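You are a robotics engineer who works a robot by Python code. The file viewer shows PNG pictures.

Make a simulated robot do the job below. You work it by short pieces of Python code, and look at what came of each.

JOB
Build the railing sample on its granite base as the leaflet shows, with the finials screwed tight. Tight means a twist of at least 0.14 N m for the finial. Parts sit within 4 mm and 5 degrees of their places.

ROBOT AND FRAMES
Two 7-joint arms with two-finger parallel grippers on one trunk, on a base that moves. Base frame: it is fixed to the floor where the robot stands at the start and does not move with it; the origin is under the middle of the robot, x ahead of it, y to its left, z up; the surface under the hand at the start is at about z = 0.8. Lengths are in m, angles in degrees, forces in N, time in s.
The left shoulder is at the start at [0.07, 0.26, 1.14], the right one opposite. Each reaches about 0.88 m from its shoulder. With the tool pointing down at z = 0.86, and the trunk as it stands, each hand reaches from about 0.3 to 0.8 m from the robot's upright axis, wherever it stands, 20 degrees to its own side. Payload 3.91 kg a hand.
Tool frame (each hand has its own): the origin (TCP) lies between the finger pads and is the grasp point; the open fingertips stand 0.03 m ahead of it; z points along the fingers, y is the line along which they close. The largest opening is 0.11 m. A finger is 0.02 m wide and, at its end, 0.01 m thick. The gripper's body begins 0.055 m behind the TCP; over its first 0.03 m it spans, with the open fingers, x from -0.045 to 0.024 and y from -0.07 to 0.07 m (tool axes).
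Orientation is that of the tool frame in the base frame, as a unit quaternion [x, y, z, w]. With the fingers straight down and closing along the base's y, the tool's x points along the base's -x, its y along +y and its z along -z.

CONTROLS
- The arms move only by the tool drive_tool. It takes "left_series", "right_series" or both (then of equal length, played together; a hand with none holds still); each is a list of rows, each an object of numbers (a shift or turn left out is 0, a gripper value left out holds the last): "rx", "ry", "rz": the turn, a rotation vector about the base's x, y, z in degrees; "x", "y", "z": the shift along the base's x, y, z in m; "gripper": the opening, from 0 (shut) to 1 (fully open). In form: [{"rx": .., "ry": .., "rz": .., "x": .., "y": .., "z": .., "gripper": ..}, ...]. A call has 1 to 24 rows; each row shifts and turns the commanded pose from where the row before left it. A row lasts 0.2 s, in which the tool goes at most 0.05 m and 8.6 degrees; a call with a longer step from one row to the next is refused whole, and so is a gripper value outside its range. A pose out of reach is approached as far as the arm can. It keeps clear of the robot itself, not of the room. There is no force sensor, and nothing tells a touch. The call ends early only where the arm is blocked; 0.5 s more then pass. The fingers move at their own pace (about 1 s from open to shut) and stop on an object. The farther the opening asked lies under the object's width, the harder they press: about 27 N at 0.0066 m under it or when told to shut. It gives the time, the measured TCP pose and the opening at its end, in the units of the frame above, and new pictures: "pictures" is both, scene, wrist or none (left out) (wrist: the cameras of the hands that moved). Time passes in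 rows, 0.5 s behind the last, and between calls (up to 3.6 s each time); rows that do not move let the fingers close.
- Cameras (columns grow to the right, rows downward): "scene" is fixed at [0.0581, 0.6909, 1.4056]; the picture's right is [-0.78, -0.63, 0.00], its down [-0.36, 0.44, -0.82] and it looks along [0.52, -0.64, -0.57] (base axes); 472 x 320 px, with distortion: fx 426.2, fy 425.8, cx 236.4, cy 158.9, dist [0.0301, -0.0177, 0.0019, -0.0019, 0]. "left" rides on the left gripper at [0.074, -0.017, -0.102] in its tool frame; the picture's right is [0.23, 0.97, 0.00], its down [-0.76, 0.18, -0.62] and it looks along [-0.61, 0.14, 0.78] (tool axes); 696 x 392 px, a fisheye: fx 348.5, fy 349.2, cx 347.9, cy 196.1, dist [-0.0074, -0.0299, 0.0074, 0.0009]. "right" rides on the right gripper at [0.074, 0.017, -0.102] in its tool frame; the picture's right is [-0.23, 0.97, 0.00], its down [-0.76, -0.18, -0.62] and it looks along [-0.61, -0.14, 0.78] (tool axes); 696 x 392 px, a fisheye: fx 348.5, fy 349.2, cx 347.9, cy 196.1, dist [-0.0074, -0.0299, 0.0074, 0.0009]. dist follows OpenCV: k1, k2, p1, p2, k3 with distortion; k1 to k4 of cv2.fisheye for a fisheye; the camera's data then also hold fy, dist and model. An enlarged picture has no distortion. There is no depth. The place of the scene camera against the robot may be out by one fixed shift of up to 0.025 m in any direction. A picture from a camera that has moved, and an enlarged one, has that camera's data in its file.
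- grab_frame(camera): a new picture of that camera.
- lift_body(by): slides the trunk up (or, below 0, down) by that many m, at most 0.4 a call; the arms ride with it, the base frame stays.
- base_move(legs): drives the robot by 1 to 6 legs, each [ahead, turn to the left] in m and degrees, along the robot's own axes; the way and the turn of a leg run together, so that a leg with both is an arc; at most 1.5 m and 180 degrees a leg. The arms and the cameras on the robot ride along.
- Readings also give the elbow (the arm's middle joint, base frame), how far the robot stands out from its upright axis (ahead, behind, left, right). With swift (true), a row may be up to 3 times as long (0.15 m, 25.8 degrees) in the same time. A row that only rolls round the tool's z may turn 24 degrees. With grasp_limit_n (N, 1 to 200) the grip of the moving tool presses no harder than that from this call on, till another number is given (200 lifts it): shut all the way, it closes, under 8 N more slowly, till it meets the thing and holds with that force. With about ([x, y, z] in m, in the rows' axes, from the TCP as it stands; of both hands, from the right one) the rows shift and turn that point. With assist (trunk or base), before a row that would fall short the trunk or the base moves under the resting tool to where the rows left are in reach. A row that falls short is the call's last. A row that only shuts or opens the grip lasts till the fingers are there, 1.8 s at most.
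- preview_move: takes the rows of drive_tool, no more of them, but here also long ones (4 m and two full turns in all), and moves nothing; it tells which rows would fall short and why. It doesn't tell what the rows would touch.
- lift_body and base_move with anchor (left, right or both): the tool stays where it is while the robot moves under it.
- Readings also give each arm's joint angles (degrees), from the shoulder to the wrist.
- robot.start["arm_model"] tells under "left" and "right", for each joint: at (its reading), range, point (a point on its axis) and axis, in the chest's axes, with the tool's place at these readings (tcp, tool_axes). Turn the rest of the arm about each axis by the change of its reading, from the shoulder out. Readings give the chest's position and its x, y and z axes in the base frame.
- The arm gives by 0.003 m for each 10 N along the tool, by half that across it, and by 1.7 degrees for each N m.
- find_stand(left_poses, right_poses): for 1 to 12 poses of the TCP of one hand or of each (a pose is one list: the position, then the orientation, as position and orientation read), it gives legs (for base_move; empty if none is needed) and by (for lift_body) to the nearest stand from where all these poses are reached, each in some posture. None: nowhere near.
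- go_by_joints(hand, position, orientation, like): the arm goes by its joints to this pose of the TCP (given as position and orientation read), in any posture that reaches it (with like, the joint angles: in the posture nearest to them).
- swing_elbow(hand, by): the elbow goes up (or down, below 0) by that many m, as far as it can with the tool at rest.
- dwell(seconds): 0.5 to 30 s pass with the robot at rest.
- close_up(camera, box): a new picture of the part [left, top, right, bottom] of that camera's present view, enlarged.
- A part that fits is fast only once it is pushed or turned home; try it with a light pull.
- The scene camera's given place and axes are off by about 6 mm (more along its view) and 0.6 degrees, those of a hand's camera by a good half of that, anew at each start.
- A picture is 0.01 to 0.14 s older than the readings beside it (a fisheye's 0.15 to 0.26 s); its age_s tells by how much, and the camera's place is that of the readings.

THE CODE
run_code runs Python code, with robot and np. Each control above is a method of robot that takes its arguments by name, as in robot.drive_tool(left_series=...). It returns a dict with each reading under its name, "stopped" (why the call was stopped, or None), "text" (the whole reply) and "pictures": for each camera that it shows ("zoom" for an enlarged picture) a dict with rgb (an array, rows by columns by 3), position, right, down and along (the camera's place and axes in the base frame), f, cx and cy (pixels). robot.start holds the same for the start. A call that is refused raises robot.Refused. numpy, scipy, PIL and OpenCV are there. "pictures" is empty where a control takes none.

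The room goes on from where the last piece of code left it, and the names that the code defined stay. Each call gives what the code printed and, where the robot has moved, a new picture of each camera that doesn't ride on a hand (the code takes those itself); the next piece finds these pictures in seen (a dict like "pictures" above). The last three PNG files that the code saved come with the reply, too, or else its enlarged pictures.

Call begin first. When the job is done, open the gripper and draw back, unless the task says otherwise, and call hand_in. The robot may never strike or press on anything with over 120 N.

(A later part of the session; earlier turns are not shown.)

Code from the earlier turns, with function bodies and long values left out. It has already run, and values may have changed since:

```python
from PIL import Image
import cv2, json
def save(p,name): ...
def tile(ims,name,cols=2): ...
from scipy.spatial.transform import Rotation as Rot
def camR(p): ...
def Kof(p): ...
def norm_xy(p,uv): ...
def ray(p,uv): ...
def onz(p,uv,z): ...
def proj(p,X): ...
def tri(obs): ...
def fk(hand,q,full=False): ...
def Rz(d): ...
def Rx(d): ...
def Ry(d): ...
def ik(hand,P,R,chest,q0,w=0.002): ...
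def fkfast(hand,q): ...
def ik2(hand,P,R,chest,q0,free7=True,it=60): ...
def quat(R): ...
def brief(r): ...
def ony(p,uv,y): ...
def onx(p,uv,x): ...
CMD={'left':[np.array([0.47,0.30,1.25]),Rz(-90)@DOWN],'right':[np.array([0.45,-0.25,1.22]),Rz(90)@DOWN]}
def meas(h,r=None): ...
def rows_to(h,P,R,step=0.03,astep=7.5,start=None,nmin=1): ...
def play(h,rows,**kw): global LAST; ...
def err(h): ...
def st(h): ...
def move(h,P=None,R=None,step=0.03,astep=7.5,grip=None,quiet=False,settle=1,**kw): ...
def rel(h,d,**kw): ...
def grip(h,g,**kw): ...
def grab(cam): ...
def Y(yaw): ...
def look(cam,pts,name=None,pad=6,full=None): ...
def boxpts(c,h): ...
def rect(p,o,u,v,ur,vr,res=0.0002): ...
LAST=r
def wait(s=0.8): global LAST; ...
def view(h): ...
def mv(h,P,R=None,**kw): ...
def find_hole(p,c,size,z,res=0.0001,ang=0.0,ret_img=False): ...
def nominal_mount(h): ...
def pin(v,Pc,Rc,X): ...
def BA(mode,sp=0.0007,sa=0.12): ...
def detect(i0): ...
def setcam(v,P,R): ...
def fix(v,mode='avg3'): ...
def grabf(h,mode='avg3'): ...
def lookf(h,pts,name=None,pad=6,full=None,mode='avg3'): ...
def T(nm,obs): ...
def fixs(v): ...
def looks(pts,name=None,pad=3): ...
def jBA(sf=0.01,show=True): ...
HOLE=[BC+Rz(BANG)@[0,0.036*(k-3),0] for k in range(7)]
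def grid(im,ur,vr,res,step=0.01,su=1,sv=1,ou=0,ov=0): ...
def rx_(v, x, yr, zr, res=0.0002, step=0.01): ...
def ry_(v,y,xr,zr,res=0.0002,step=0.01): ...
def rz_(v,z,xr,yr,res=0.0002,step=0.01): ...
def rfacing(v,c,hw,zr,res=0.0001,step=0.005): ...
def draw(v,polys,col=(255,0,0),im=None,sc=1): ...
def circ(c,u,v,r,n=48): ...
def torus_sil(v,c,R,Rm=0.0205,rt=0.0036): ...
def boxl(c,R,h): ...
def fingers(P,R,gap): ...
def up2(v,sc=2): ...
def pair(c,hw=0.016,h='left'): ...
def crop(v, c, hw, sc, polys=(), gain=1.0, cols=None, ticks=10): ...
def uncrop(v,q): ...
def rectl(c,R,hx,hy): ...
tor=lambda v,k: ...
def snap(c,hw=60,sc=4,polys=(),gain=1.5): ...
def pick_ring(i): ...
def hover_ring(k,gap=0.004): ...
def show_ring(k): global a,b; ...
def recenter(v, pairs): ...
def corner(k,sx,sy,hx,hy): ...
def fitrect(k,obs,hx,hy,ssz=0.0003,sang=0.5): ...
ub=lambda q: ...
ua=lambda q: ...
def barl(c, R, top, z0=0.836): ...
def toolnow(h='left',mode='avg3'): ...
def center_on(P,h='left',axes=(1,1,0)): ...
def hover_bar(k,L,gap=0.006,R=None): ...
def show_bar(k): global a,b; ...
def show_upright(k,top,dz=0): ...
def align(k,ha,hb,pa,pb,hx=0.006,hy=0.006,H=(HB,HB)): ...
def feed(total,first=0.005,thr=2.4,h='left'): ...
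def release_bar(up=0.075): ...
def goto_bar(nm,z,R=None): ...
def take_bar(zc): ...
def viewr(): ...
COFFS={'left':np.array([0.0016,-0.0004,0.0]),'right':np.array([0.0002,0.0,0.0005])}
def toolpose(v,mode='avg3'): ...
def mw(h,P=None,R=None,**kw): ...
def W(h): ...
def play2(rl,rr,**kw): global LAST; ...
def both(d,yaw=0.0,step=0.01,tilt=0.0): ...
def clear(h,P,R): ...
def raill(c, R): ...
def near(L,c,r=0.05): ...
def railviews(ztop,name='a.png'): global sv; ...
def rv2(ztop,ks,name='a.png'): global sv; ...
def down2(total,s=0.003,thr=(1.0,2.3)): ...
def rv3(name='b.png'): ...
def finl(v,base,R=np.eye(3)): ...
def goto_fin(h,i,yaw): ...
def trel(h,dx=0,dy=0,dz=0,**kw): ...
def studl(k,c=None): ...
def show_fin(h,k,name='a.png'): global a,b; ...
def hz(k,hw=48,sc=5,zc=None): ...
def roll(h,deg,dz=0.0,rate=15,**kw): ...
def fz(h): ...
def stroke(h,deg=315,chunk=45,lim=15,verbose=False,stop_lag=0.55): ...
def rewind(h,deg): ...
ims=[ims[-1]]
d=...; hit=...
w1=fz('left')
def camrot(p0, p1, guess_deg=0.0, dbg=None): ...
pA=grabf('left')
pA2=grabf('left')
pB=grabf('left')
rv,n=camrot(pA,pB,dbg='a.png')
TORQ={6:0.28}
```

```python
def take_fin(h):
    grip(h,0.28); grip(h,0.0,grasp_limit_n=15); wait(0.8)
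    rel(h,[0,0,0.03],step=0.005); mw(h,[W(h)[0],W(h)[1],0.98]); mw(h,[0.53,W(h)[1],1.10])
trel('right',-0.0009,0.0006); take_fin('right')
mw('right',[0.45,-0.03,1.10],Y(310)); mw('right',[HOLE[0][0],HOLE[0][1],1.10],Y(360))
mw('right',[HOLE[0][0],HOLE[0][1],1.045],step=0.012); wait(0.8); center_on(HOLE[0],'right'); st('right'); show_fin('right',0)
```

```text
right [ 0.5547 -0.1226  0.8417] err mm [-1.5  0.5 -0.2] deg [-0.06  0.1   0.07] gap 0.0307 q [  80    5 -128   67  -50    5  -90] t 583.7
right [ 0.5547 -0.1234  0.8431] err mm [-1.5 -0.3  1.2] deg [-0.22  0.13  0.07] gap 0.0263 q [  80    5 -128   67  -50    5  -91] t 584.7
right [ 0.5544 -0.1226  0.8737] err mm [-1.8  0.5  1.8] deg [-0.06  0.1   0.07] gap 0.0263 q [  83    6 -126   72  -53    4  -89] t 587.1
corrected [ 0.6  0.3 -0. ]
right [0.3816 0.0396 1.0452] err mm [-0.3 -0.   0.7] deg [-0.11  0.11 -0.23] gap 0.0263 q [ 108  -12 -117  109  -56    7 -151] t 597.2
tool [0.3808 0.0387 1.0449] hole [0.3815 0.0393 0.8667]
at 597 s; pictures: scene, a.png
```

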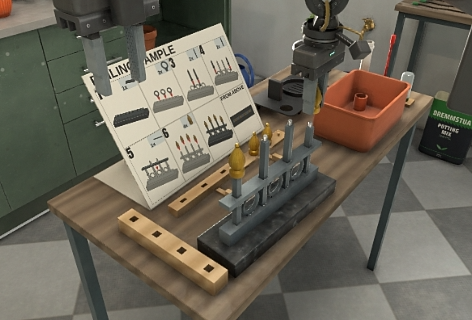

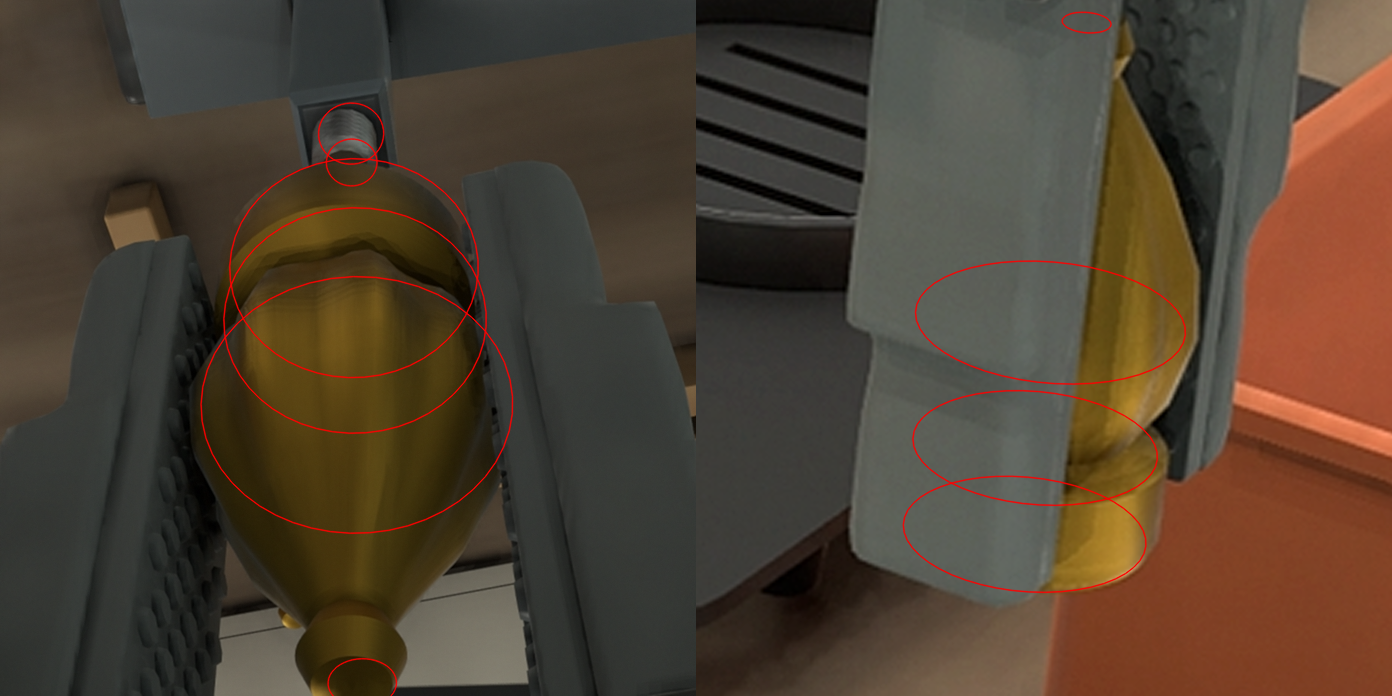

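```python
def set_fin(h,k,d,first=0.022):
    rel(h,[d[0],d[1],-first],step=0.005,quiet=True); wait(0.6); st(h)
    ims=[hz(k)]
    for i in range(4):
        rel(h,[0,0,-0.002],step=0.001,quiet=True); wait(0.5); st(h); ims.append(hz(k))
    tile(ims,'a.png',cols=3)
set_fin('right',0,(0.0008,0.0),first=0.0225)
```

```text
right [0.3823 0.0397 1.0215] err mm [-0.4  0.1 -0.5] deg [-0.11  0.11 -0.23] gap 0.0263 q [ 105  -12 -119  107  -55    5 -152] t 599.5
right [0.382  0.0395 1.0213] err mm [-0.7 -0.1  1.3] deg [-0.11  0.11 -0.23] gap 0.0263 q [ 105  -12 -119  107  -55    5 -153] t 600.7
right [0.381  0.0411 1.0197] err mm [-1.7  1.5  1.7] deg [-0.11  0.11 -0.23] gap 0.0263 q [ 104  -12 -119  107  -55    5 -153] t 602.1
right [0.3825 0.0394 1.0176] err mm [-0.2 -0.2  1.6] deg [-0.11  0.11 -0.23] gap 0.0263 q [ 104  -13 -120  107  -55    5 -153] t 603.3
right [0.3815 0.0396 1.0151] err mm [-1.2 -0.   1.1] deg [-0.11  0.11 -0.23] gap 0.0263 q [ 104  -13 -120  106  -55    4 -153] t 604.5
at 605 s; pictures: scene, a.png
```

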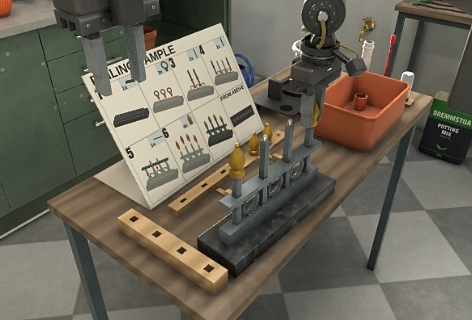

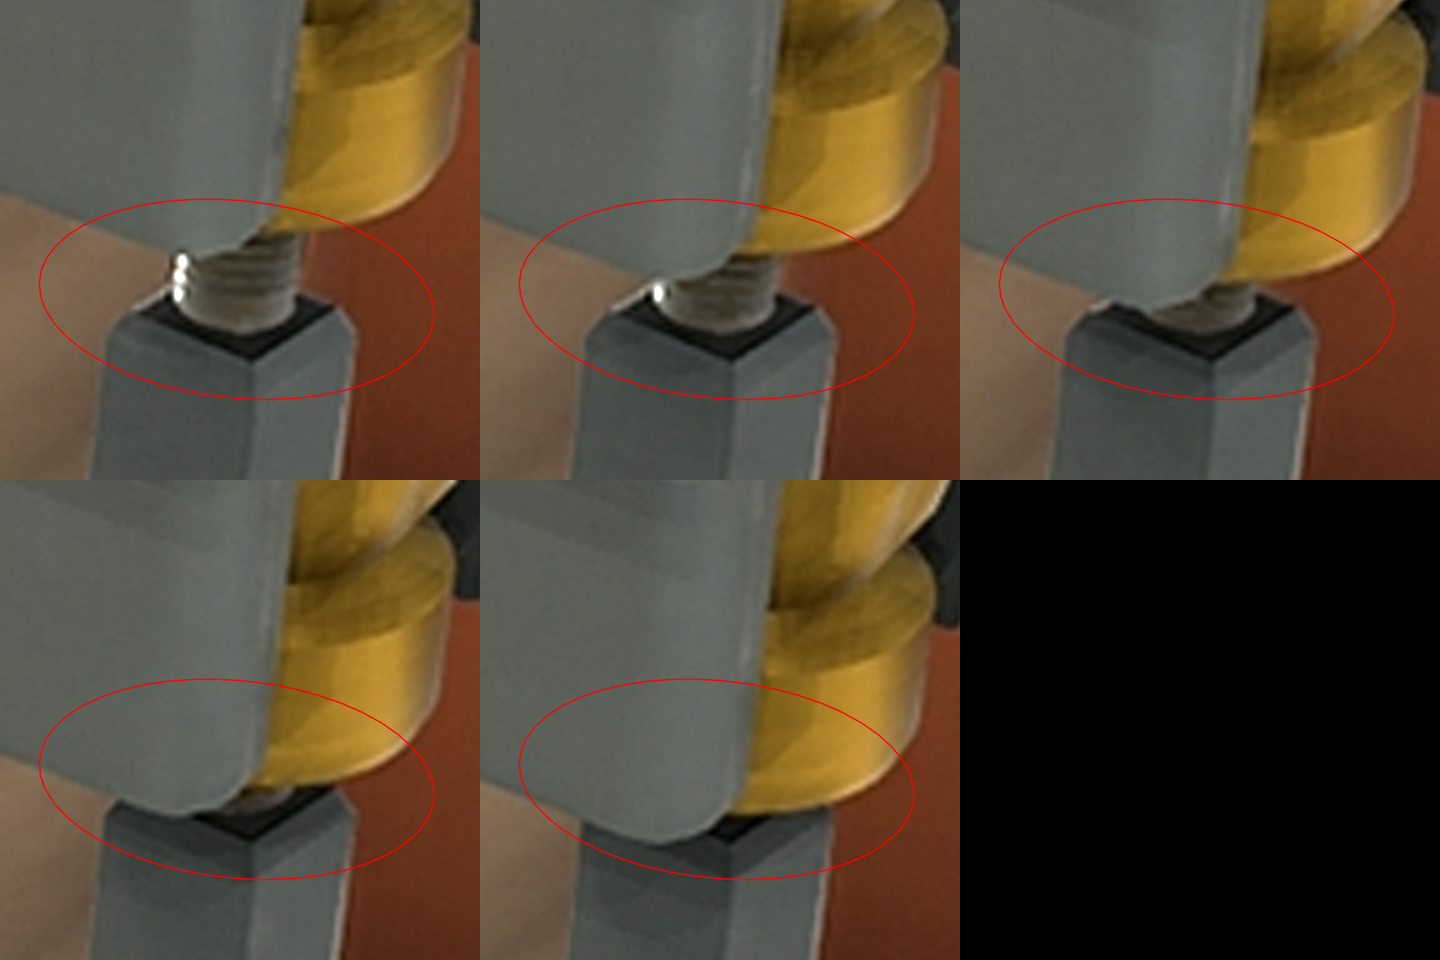

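```python
rel('right',[0,0,-0.0013],step=0.001,quiet=True); wait(0.5); st('right'); ims=[hz(0)]
roll('right',-315,-0.001); wait(0.6); st('right')
rel('right',[0,0,0.0006],quiet=True); rewind('right',315); ims.append(hz(0))
d,hit=stroke('right'); rewind('right',d); ims.append(hz(0))
tile(ims,'a.png',cols=3); show_fin('right',0,'b.png')
```

```text
right [0.3812 0.0397 1.015 ] err mm [-1.5  0.1  2.3] deg [-0.11 -0.   -0.23] gap 0.0263 q [ 104  -13 -120  106  -55    4 -153] t 605.8
right [0.3821 0.0403 1.0147] err mm [-0.6  0.7  3. ] deg [-0.06 -0.15 -0.59] gap 0.0263 q [  93   -8 -107  105  -73   -2  158] t 611.2
right gap0 0.0265 [(45, 0.18, 26.5), (90, 0.16, 26.5), (135, -0.08, 26.5), (180, -0.34, 26.5), (225, -0.18, 26.5), (270, -0.32, 26.4), (315, -0.18, 25.9)] z 1.0132 HIT
tool [0.3816 0.0393 1.0125] hole [0.3815 0.0393 0.8667]
at 636 s; pictures: scene, a.png, b.png
```

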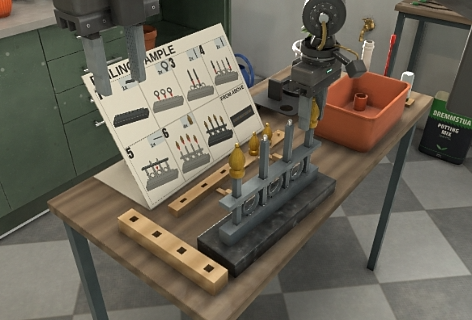

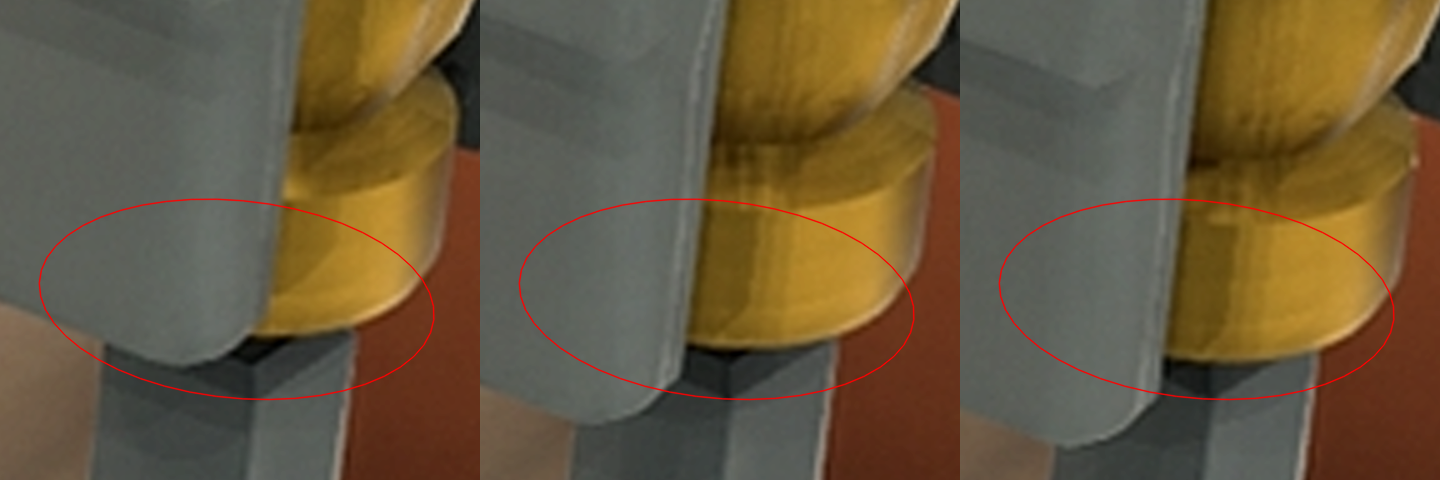

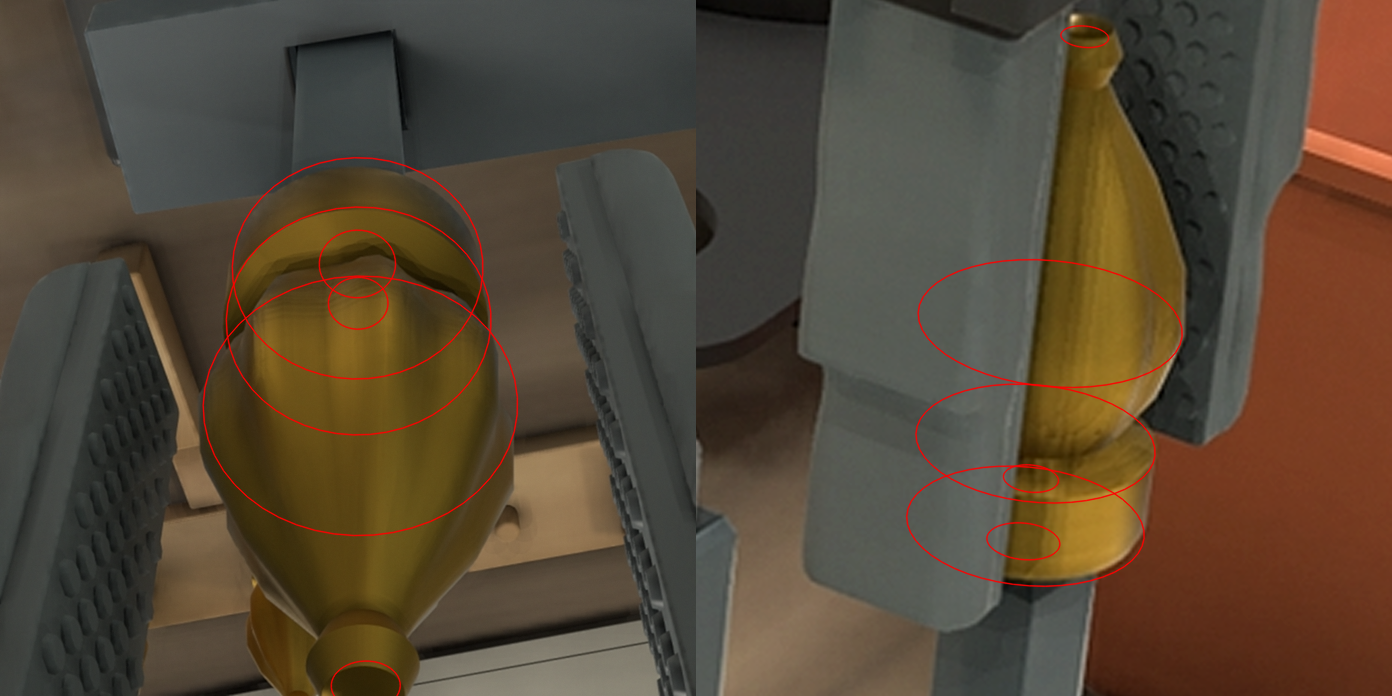

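```python
def stroke(h,deg=315,chunk=45,lim=15,stop_lag=0.5,regrip=True):
    if regrip:
        play(h,[{'gripper':0.28}]); play(h,[{'gripper':0.0}],grasp_limit_n=lim); wait(0.5)
        rel(h,[0,0,-0.0005],quiet=True,settle=0)
    g0=LAST[h+'_finger_gap']; done=0; log=[]; hit=False
    while done<deg-1e-6:
        s=min(chunk,deg-done); roll(h,-s,-0.00125*s/360); wait(0.5); done+=s
        e,an=err(h); g=LAST[h+'_finger_gap']; log.append((int(done),round(float(an[2]),2),round(g*1000,1)))
        if an[2]>stop_lag or g>0.0268: hit=True; break
    print(h,'gap0',g0,log,'z',LAST[h+'_position'][2],'HIT' if hit else ''); return done,hit
ims=[ims[-1]]
for n in range(2):
    d,hit=stroke('right',chunk=45 if n==0 else 22.5)
    if hit: break
    rewind('right',d); ims.append(hz(0))
if not hit:
    d,hit=stroke('right',deg=150,chunk=15); ws=[fz('right')['rgb']]
    for j in range(6):
        if hit: break
        dd,hit=stroke('right',deg=10,chunk=10,regrip=False); d+=dd; ws.append(fz('right')['rgb'])
    ims.append(hz(0)); tile([cv2.resize(w,(464,464)) for w in ws],'b.png',cols=4)
tile(ims,'a.png',cols=4); print(d,hit)
```

```text
right gap0 0.0262 [(45, -0.03, 26.2), (90, -0.0, 26.2), (135, -0.08, 26.2), (180, 0.23, 26.2), (225, -0.18, 26.2), (270, -0.49, 26.2), (315, -0.33, 26.2)] z 1.0107 
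right gap0 0.0257 [(22, 0.13, 25.7), (45, -0.18, 25.7), (67, 0.18, 25.7), (90, 0.08, 25.7), (112, 0.23, 25.7), (135, -0.18, 25.7), (157, 0.1, 25.7), (180, 0.11, 25.7), (202, 0.24, 25.7), (225, 0.08, 25.7), (247, -0.17, 25.7), (270, -0.0, 25.7), (292, -0.09, 25.7), (315, 0.18, 25.7)] z 1.008 
right gap0 0.0264 [(15, -0.06, 26.4), (30, -0.49, 26.4), (45, -0.18, 26.4), (60, 0.25, 26.4), (75, 0.11, 26.4), (90, 0.16, 26.4), (105, 0.05, 26.4), (120, -0.1, 26.4), (135, -0.08, 26.4), (150, 0.13, 26.4)] z 1.0096 
right gap0 0.0264 [(10, -0.08, 26.4)] z 1.0096 
right gap0 0.0264 [(10, 0.21, 26.4)] z 1.0095 
right gap0 0.0264 [(10, 0.34, 26.2)] z 1.0094 
right gap0 0.0262 [(10, 0.02, 25.7)] z 1.0076 
right gap0 0.0257 [(10, 0.3, 25.7)] z 1.0077 
right gap0 0.0257 [(10, 0.2, 25.9)] z 1.0076 
210 False
at 705 s; pictures: scene, b.png, a.png
```

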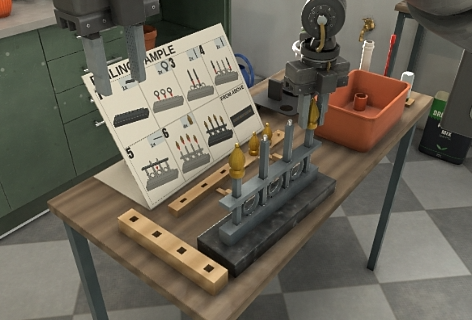

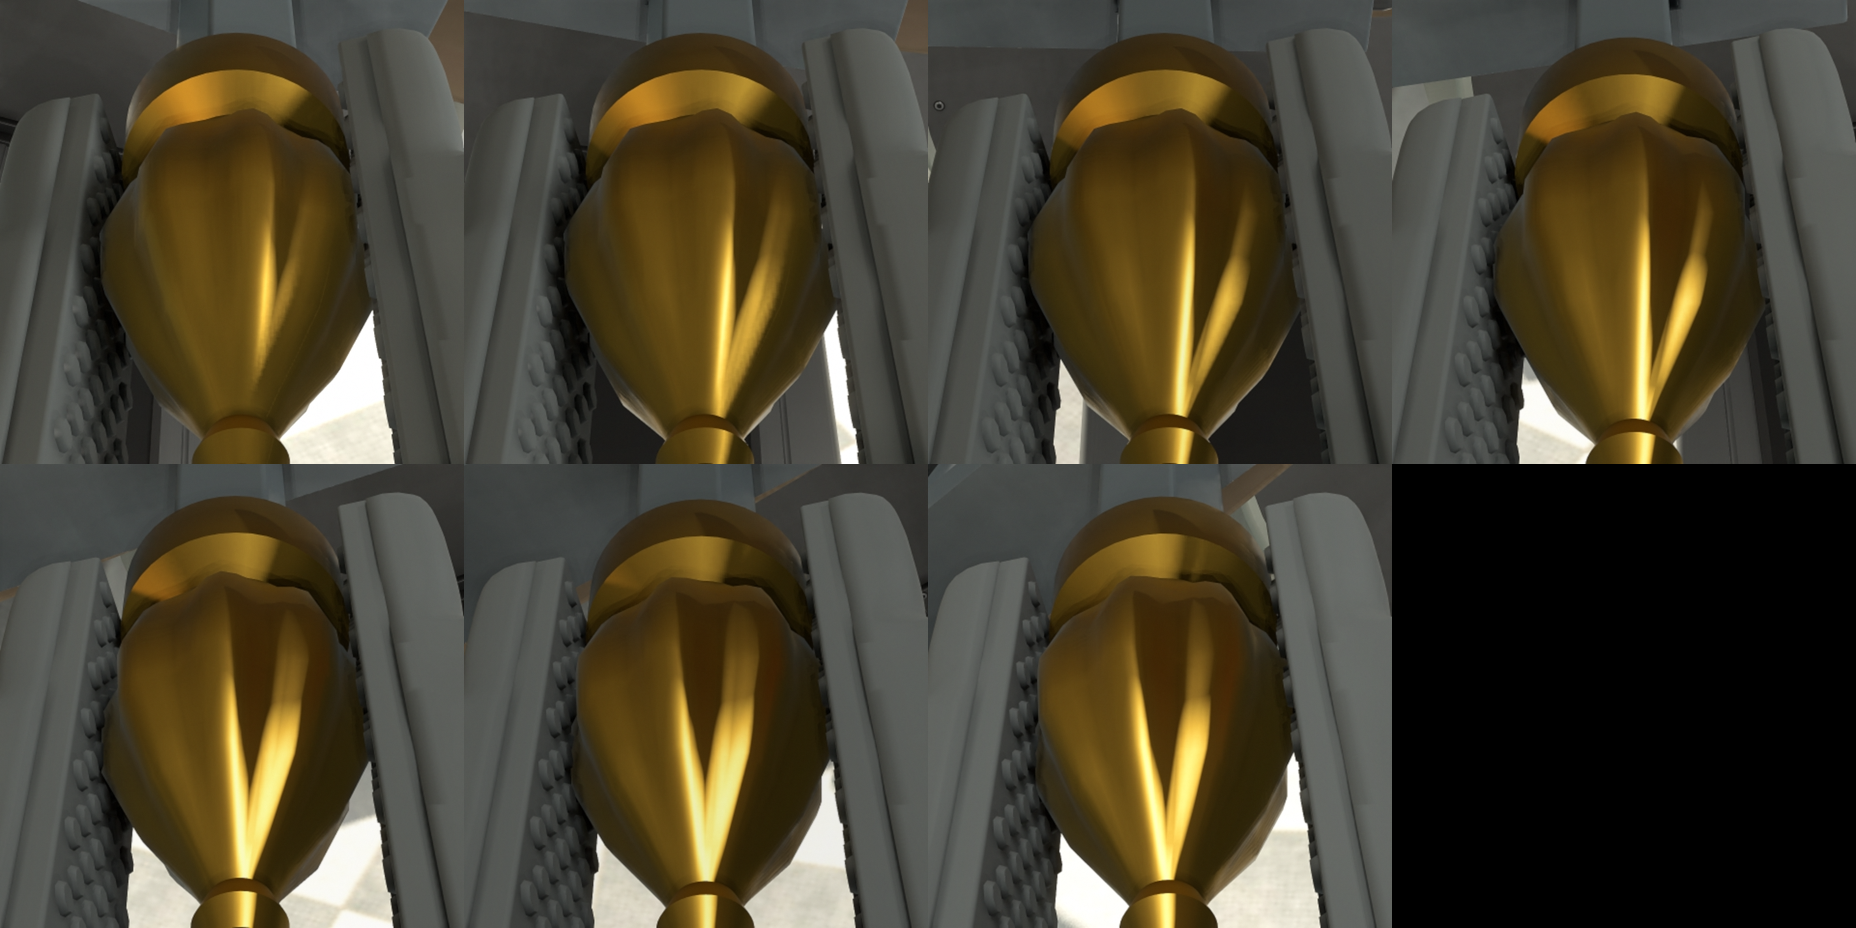

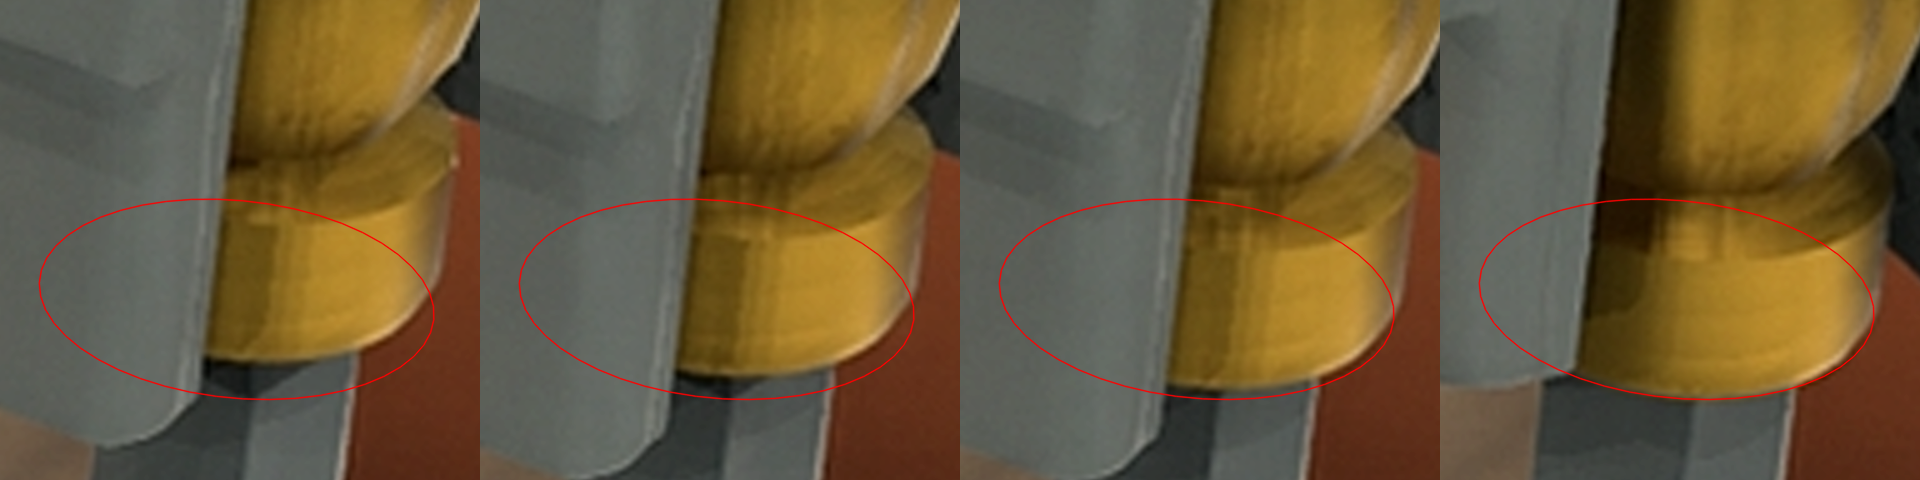

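```python
def springback(h):
    pA=grabf(h); a0=err(h)[1][2]; play(h,[{'gripper':0.34}]); wait(1.0); pB=grabf(h); rv,n=camrot(pA,pB)
    print('spring back',rv,n,'torque',round(-rv[2]/1.7,3),'reading',round(a0-err(h)[1][2],2)); return -rv[2]/1.7
TORQ[0]=springback('right')
```

```text
spring back [-0.0863  0.0231 -0.491 ] 15 torque 0.289 reading 0.36
at 707 s; pictures: scene
```

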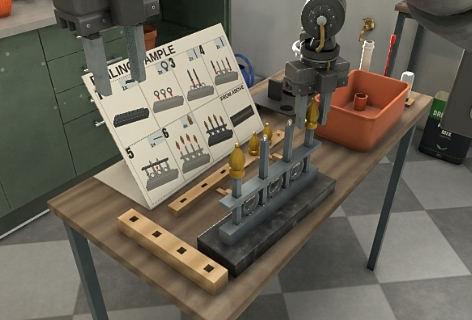

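```python
grip('right',0.40); rel('right',[0,0,0.11],step=0.015,quiet=True); st('right')
def preview(h,wps):
    rows=[]; cur=[CMD[h][0].copy(),CMD[h][1].copy()]
    for P,R in wps:
        P=np.array(P)-COFFS[h]; d=P-cur[0]; rv=Rot.from_matrix(R@cur[1].T).as_rotvec(degrees=True)
        rows.append({k:float(v) for k,v in dict(x=d[0],y=d[1],z=d[2],rx=rv[0],ry=rv[1],rz=rv[2]).items()}); cur=[P,R]
    print(robot.preview_move(**{h+'_series':rows})['text'])
p2=lambda z:[HOLE[2][0],HOLE[2][1],z]
preview('right',[(p2(1.11),Y(250)),(p2(1.11),Y(355)),(p2(1.05),Y(355)),(p2(1.045),Y(250)),(p2(1.045),Y(150)),(p2(1.045),Y(45))])
```

```text
right [0.3806 0.0403 1.0074] err mm [-2.1  0.7 -0.9] deg [ 0.    0.   -0.13] gap 0.0439 q [  98   -9 -108  107  -70    2   55] t 707.7
right [0.3802 0.0387 1.1195] err mm [-2.5 -0.9  1.2] deg [-0.03 -0.11 -0.16] gap 0.0439 q [ 112   -6 -101  111  -70   15   58] t 709.8
every row is in reach
at 710 s; pictures: scene
```

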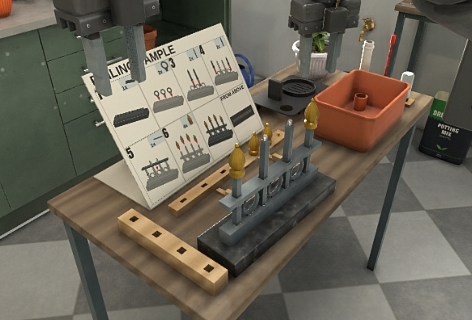

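```python
mw('right',[0.46,-0.04,1.12],Y(200)); mw('right',[0.52,-0.067,1.10],Y(247.5))
goto_fin('right',2,247.5)
```

```text
corrected [ 1.3  1.2 -0. ]
corrected [ 0.   0.3 -1. ]
right [ 0.5545 -0.0668  0.8423] err mm [-1.3 -0.9  1.1] deg [ 0.32 -0.06 -0.09] gap 0.0439 q [  78   -3 -129   60  -50    8  -88] t 722.4
[ 0.555  -0.0676  0.842 ] [ 0.5547 -0.0674  0.8697]
at 722 s; pictures: scene, a.png
```

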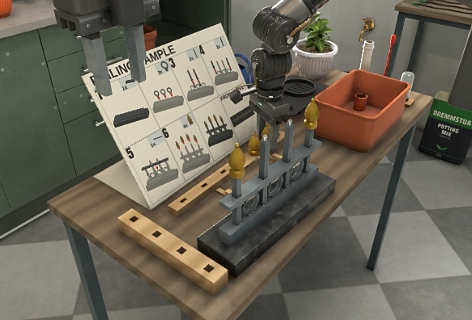

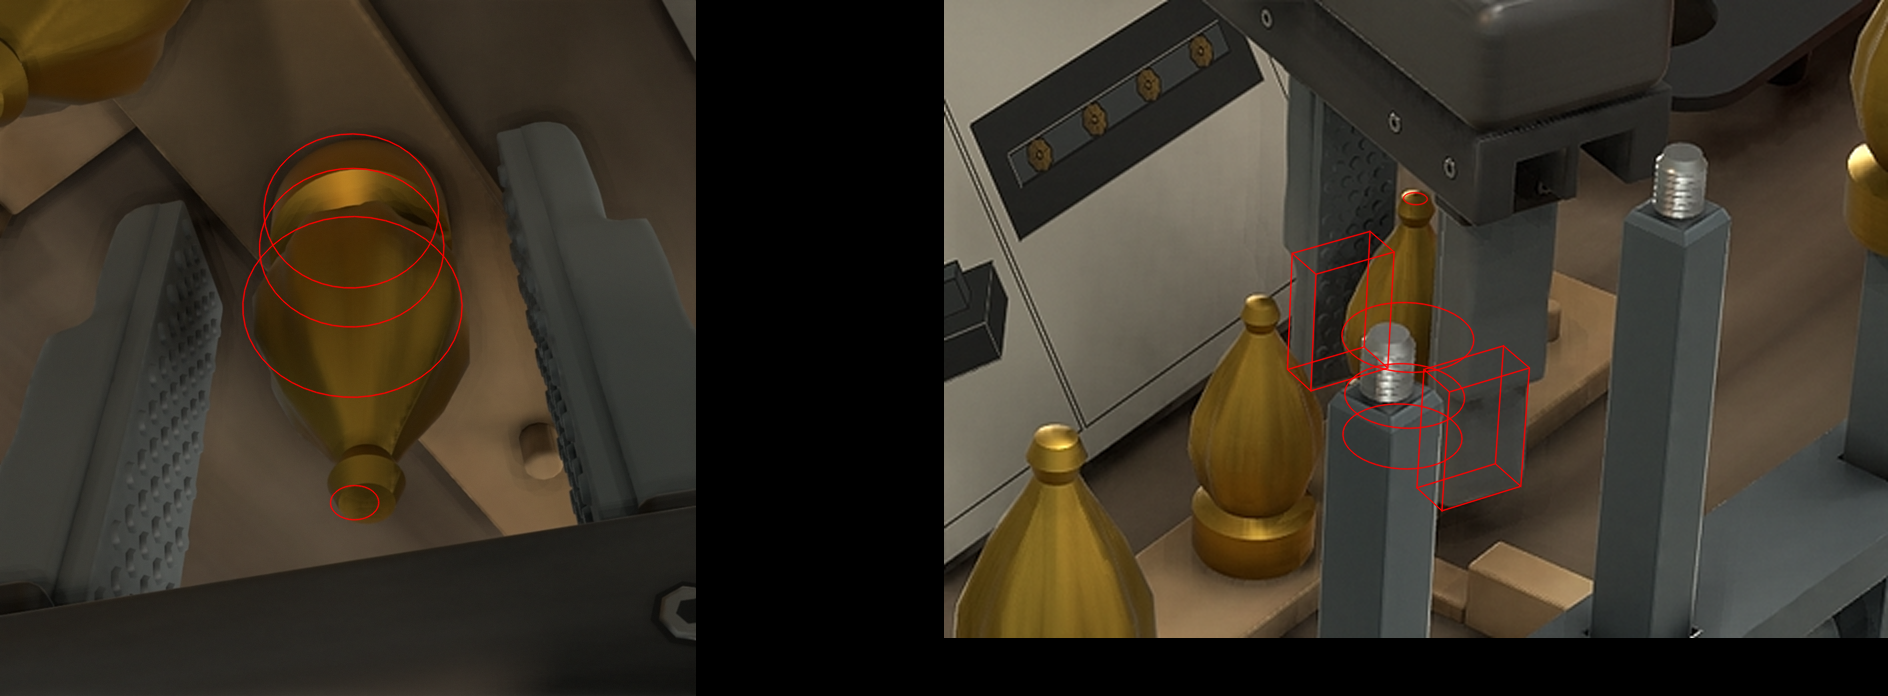

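```python
trel('right',-0.0004,0.0008); take_fin('right')
mw('right',[0.44,0.03,1.12],Y(300)); mw('right',[HOLE[2][0],HOLE[2][1],1.12],Y(355))
mw('right',[HOLE[2][0],HOLE[2][1],1.08],step=0.012); wait(0.8); center_on(HOLE[2],'right'); st('right'); show_fin('right',2)
```

```text
right [ 0.5544 -0.0674  0.8411] err mm [-2.  -0.8 -0.1] deg [ 0.32 -0.06 -0.09] gap 0.0307 q [  78   -3 -129   59  -50    8  -88] t 723.7
right [ 0.5547 -0.0671  0.8414] err mm [-1.7 -0.5  0.2] deg [ 0.19  0.13 -0.09] gap 0.0261 q [  78   -3 -129   59  -51    8  -88] t 724.4
right [ 0.5561 -0.0678  0.8717] err mm [-0.3 -1.2  0.5] deg [ 0.19  0.13 -0.09] gap 0.0261 q [  82   -2 -127   65  -53    8  -86] t 726.9
corrected [ 1.4  1.1 -0. ]
right [0.3862 0.1115 1.0807] err mm [-1.1 -0.7  1.2] deg [-0.11  0.12 -0.27] gap 0.0261 q [ 113  -21 -115   96  -55   18 -147] t 737.4
tool [0.3868 0.1116 1.0808] hole [0.3862 0.1112 0.8667]
at 737 s; pictures: scene, a.png
```

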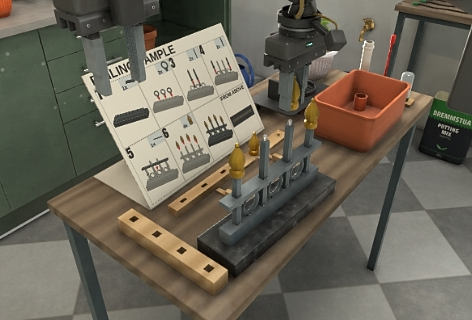

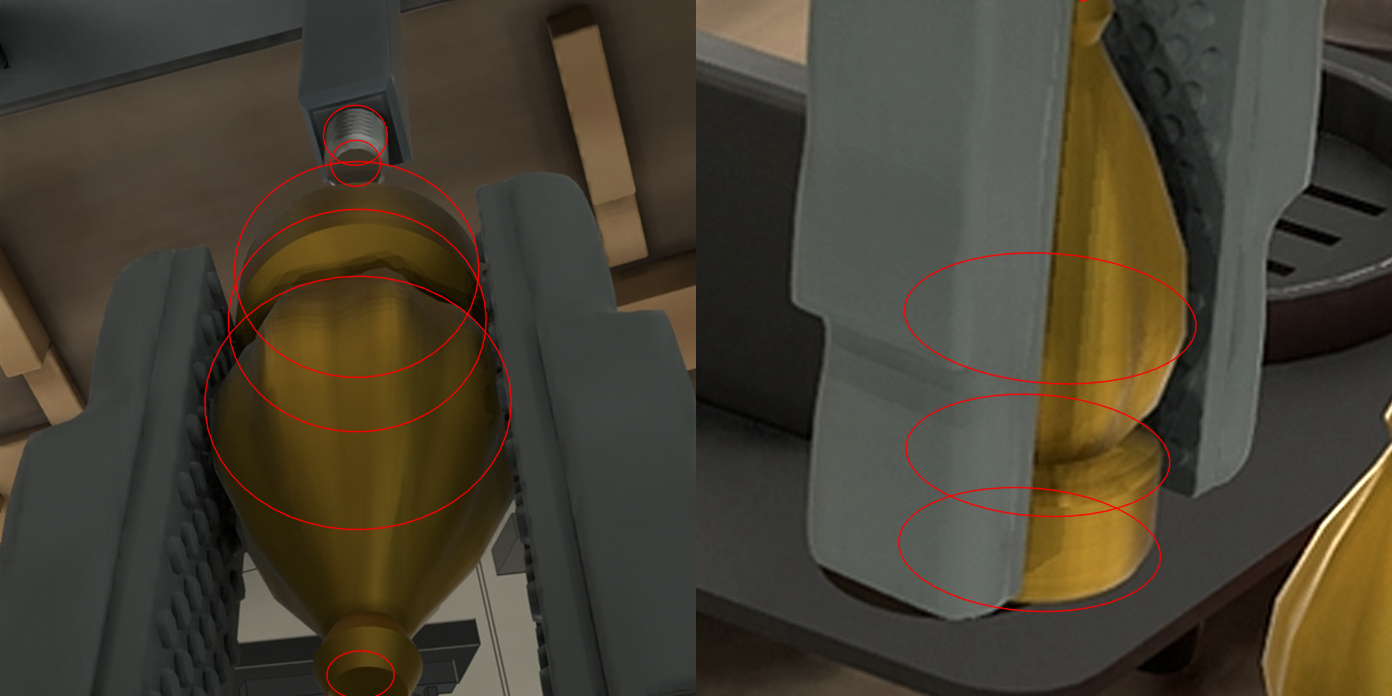

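```python
set_fin('right',2,(-0.0007,-0.0003),first=0.0245)
```

```text
right [0.3858 0.1106 1.0556] err mm [-0.8 -1.3  0.6] deg [-0.11  0.   -0.27] gap 0.0261 q [ 110  -21 -117   96  -54   15 -147] t 739.4
right [0.3868 0.1109 1.0546] err mm [ 0.2 -1.   1.6] deg [-0.11  0.   -0.27] gap 0.0261 q [ 110  -22 -117   96  -54   15 -147] t 740.5
right [0.3868 0.1101 1.0519] err mm [ 0.2 -1.8  0.9] deg [-0.11  0.   -0.27] gap 0.0261 q [ 109  -22 -117   95  -54   15 -148] t 741.8
right [0.387  0.1108 1.0501] err mm [ 0.4 -1.1  1.1] deg [-0.11  0.   -0.27] gap 0.0261 q [ 109  -22 -118   95  -54   15 -147] t 743.0
right [0.3848 0.1116 1.05  ] err mm [-1.8 -0.3  3. ] deg [-0.23  0.01 -0.27] gap 0.0261 q [ 109  -22 -118   95  -54   15 -147] t 744.2
at 744 s; pictures: scene, a.png
```

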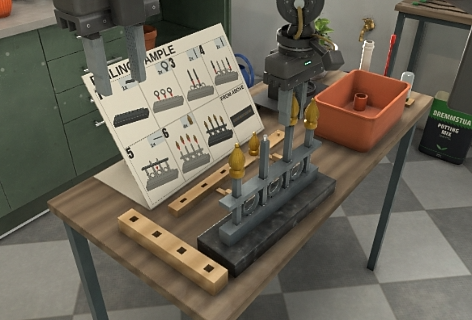

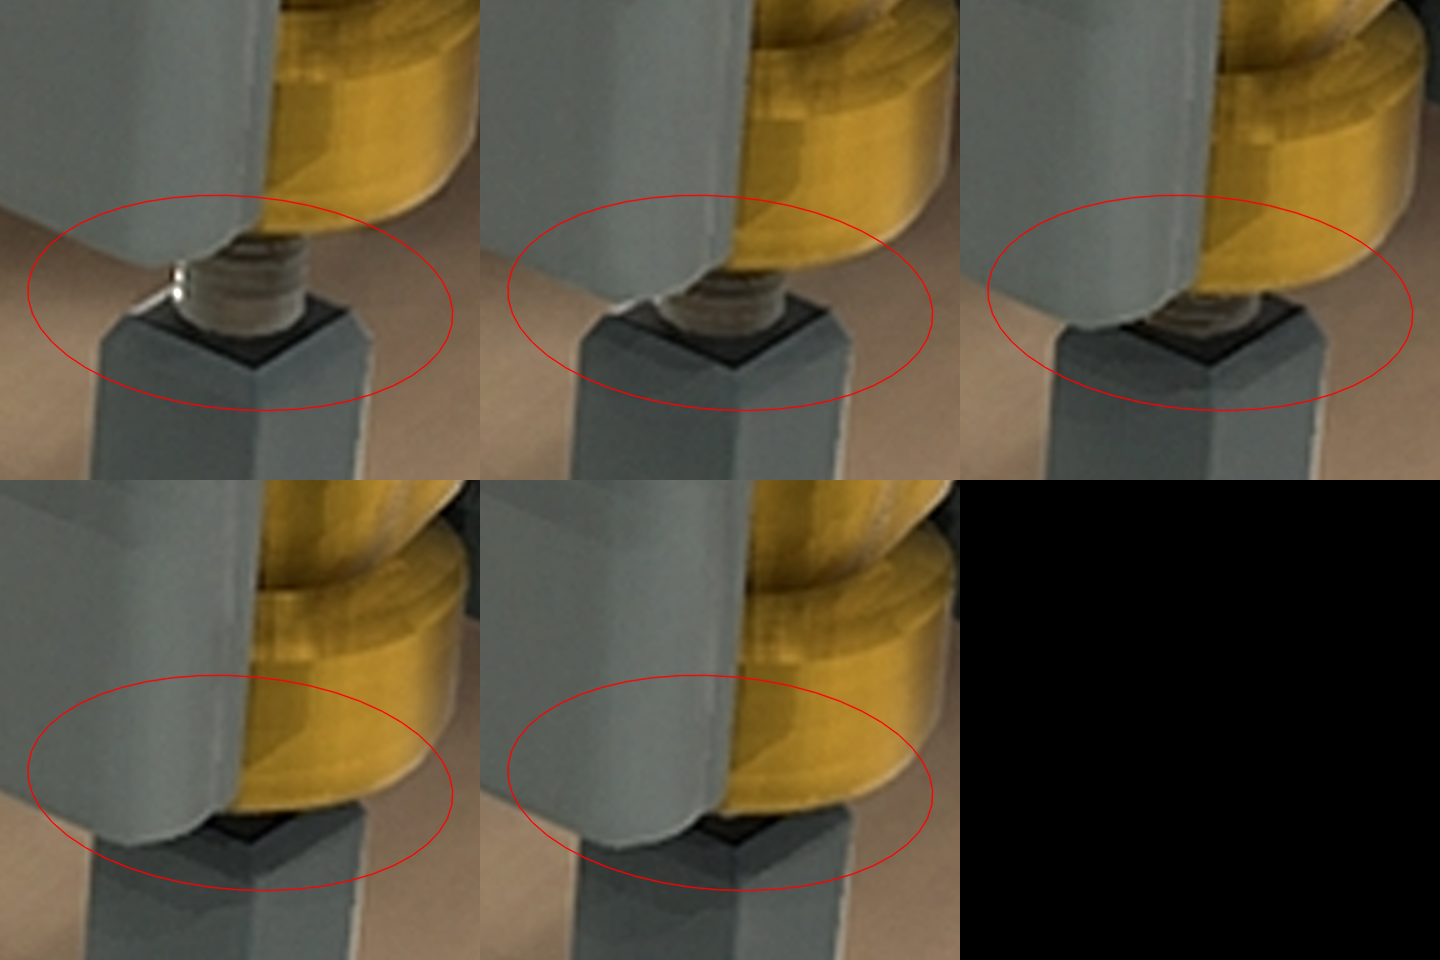

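```python
rel('right',[0,0,0.0005],quiet=True); wait(0.5); ims=[hz(2)]
roll('right',-315,-0.001); wait(0.6); st('right')
rel('right',[0,0,0.0008],quiet=True); rewind('right',315); ims.append(hz(2)); st('right')
d,hit=stroke('right'); rewind('right',d); ims.append(hz(2)); st('right')
tile(ims,'a.png',cols=3); show_fin('right',2,'b.png')
```

```text
right [0.3849 0.1119 1.0495] err mm [-1.7 -0.   3. ] deg [ 0.    0.   -0.23] gap 0.0261 q [  98  -18 -105   92  -72    6  160] t 750.5
right [0.3852 0.1105 1.0505] err mm [-1.4 -1.4  2.7] deg [ 0.11 -0.   -0.04] gap 0.0423 q [ 108  -21 -116   96  -56   14 -148] t 756.9
right gap0 0.0262 [(45, 0.2, 26.2), (90, 0.06, 26.2), (135, -0.27, 26.2), (180, -0.16, 26.2), (225, -0.05, 26.2), (270, -0.27, 26.2), (315, -0.23, 26.2)] z 1.0503 
right [0.3861 0.1106 1.0474] err mm [-0.5 -1.3  0.7] deg [-0.   -0.11 -0.16] gap 0.0417 q [ 110  -22 -118   96  -53   15 -147] t 776.3
tool [0.386  0.1106 1.0479] hole [0.3862 0.1112 0.8667]
at 776 s; pictures: scene, a.png, b.png
```

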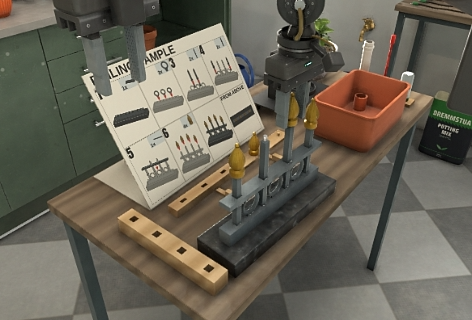

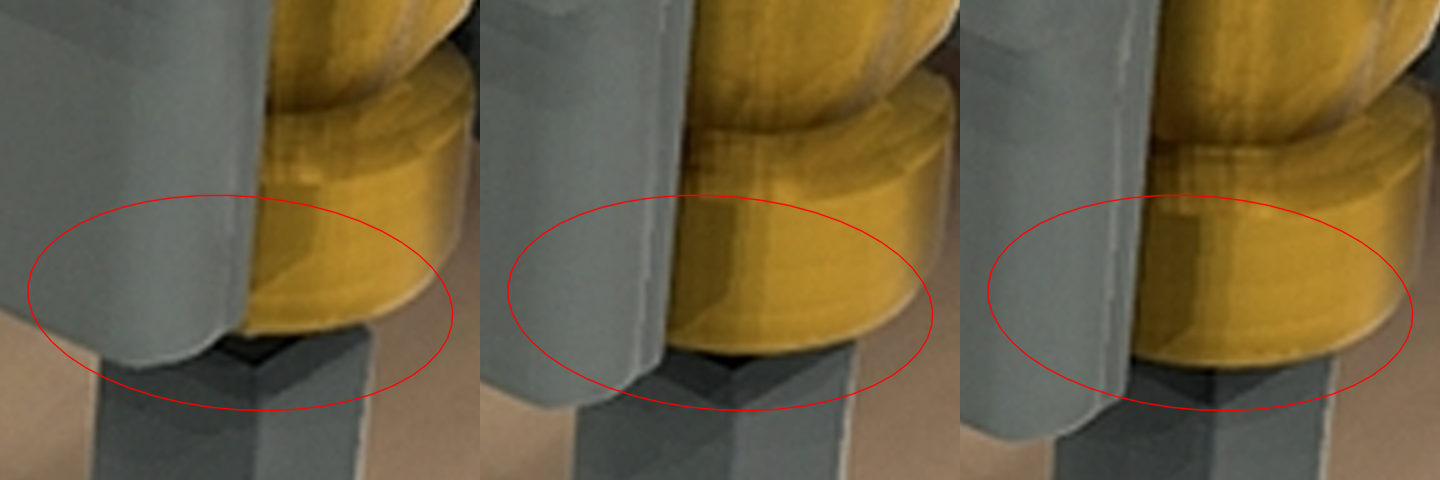

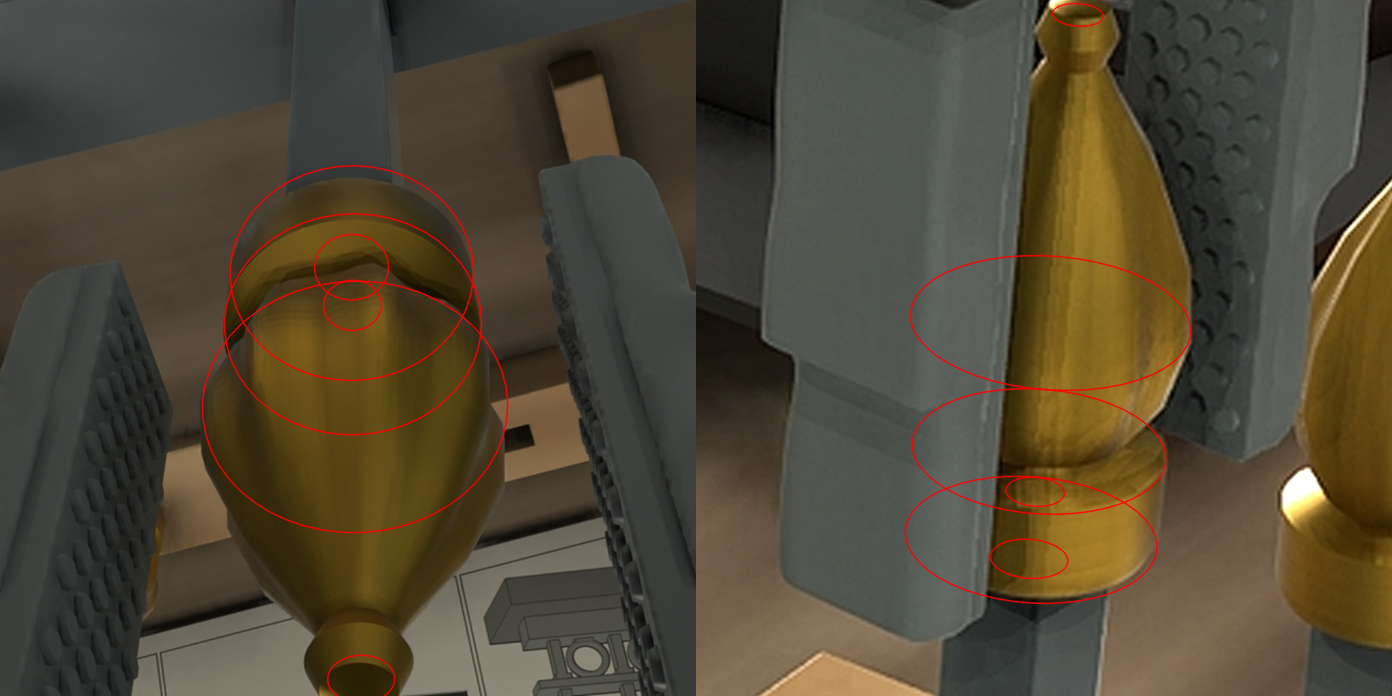

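```python
def finish(h,k):
    ims=[hz(k)]
    for n in range(2):
        d,hit=stroke(h,chunk=63,stop_lag=0.7)
        rewind(h,d); ims.append(hz(k))
    d,hit=stroke(h,deg=150,chunk=30,stop_lag=0.7); ws=[fz(h)['rgb']]
    for j in range(5):
        dd,hit=stroke(h,deg=12,chunk=12,regrip=False,stop_lag=0.7); d+=dd; ws.append(fz(h)['rgb'])
        if hit: break
    ims.append(hz(k)); tile([cv2.resize(w,(400,400)) for w in ws],'b.png',cols=3)
    tile(ims,'a.png',cols=4); print(d,hit); st(h)
rel('right',[0.0004,0,0],quiet=True)
finish('right',2)
```

```text
right gap0 0.026 [(63, -0.24, 26.0), (126, 0.03, 26.0), (189, -0.25, 26.0), (252, 0.07, 26.0), (315, -0.01, 26.0)] z 1.047 
right gap0 0.0262 [(63, -0.08, 26.2), (126, 0.03, 26.2), (189, -0.01, 26.2), (252, -0.18, 26.2), (315, 0.13, 26.2)] z 1.0475 
right gap0 0.026 [(30, -0.02, 26.0), (60, -0.09, 26.0), (90, 0.06, 26.0), (120, -0.33, 26.0), (150, -0.4, 26.0)] z 1.0482 
right gap0 0.026 [(12, -0.14, 26.0)] z 1.0471 
right gap0 0.026 [(12, 0.15, 26.2)] z 1.0471 
right gap0 0.0262 [(12, 0.33, 26.2)] z 1.0466 
right gap0 0.0262 [(12, 0.16, 25.8)] z 1.0465 
right gap0 0.0258 [(12, 0.56, 25.9)] z 1.0464 
210 False
right [0.3861 0.1117 1.0464] err mm [-0.9 -0.2  3.1] deg [-0.14 -0.07  0.56] gap 0.0259 q [  98  -19 -106   92  -71    7   55] t 830.1
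at 830 s; pictures: scene, b.png, a.png
```

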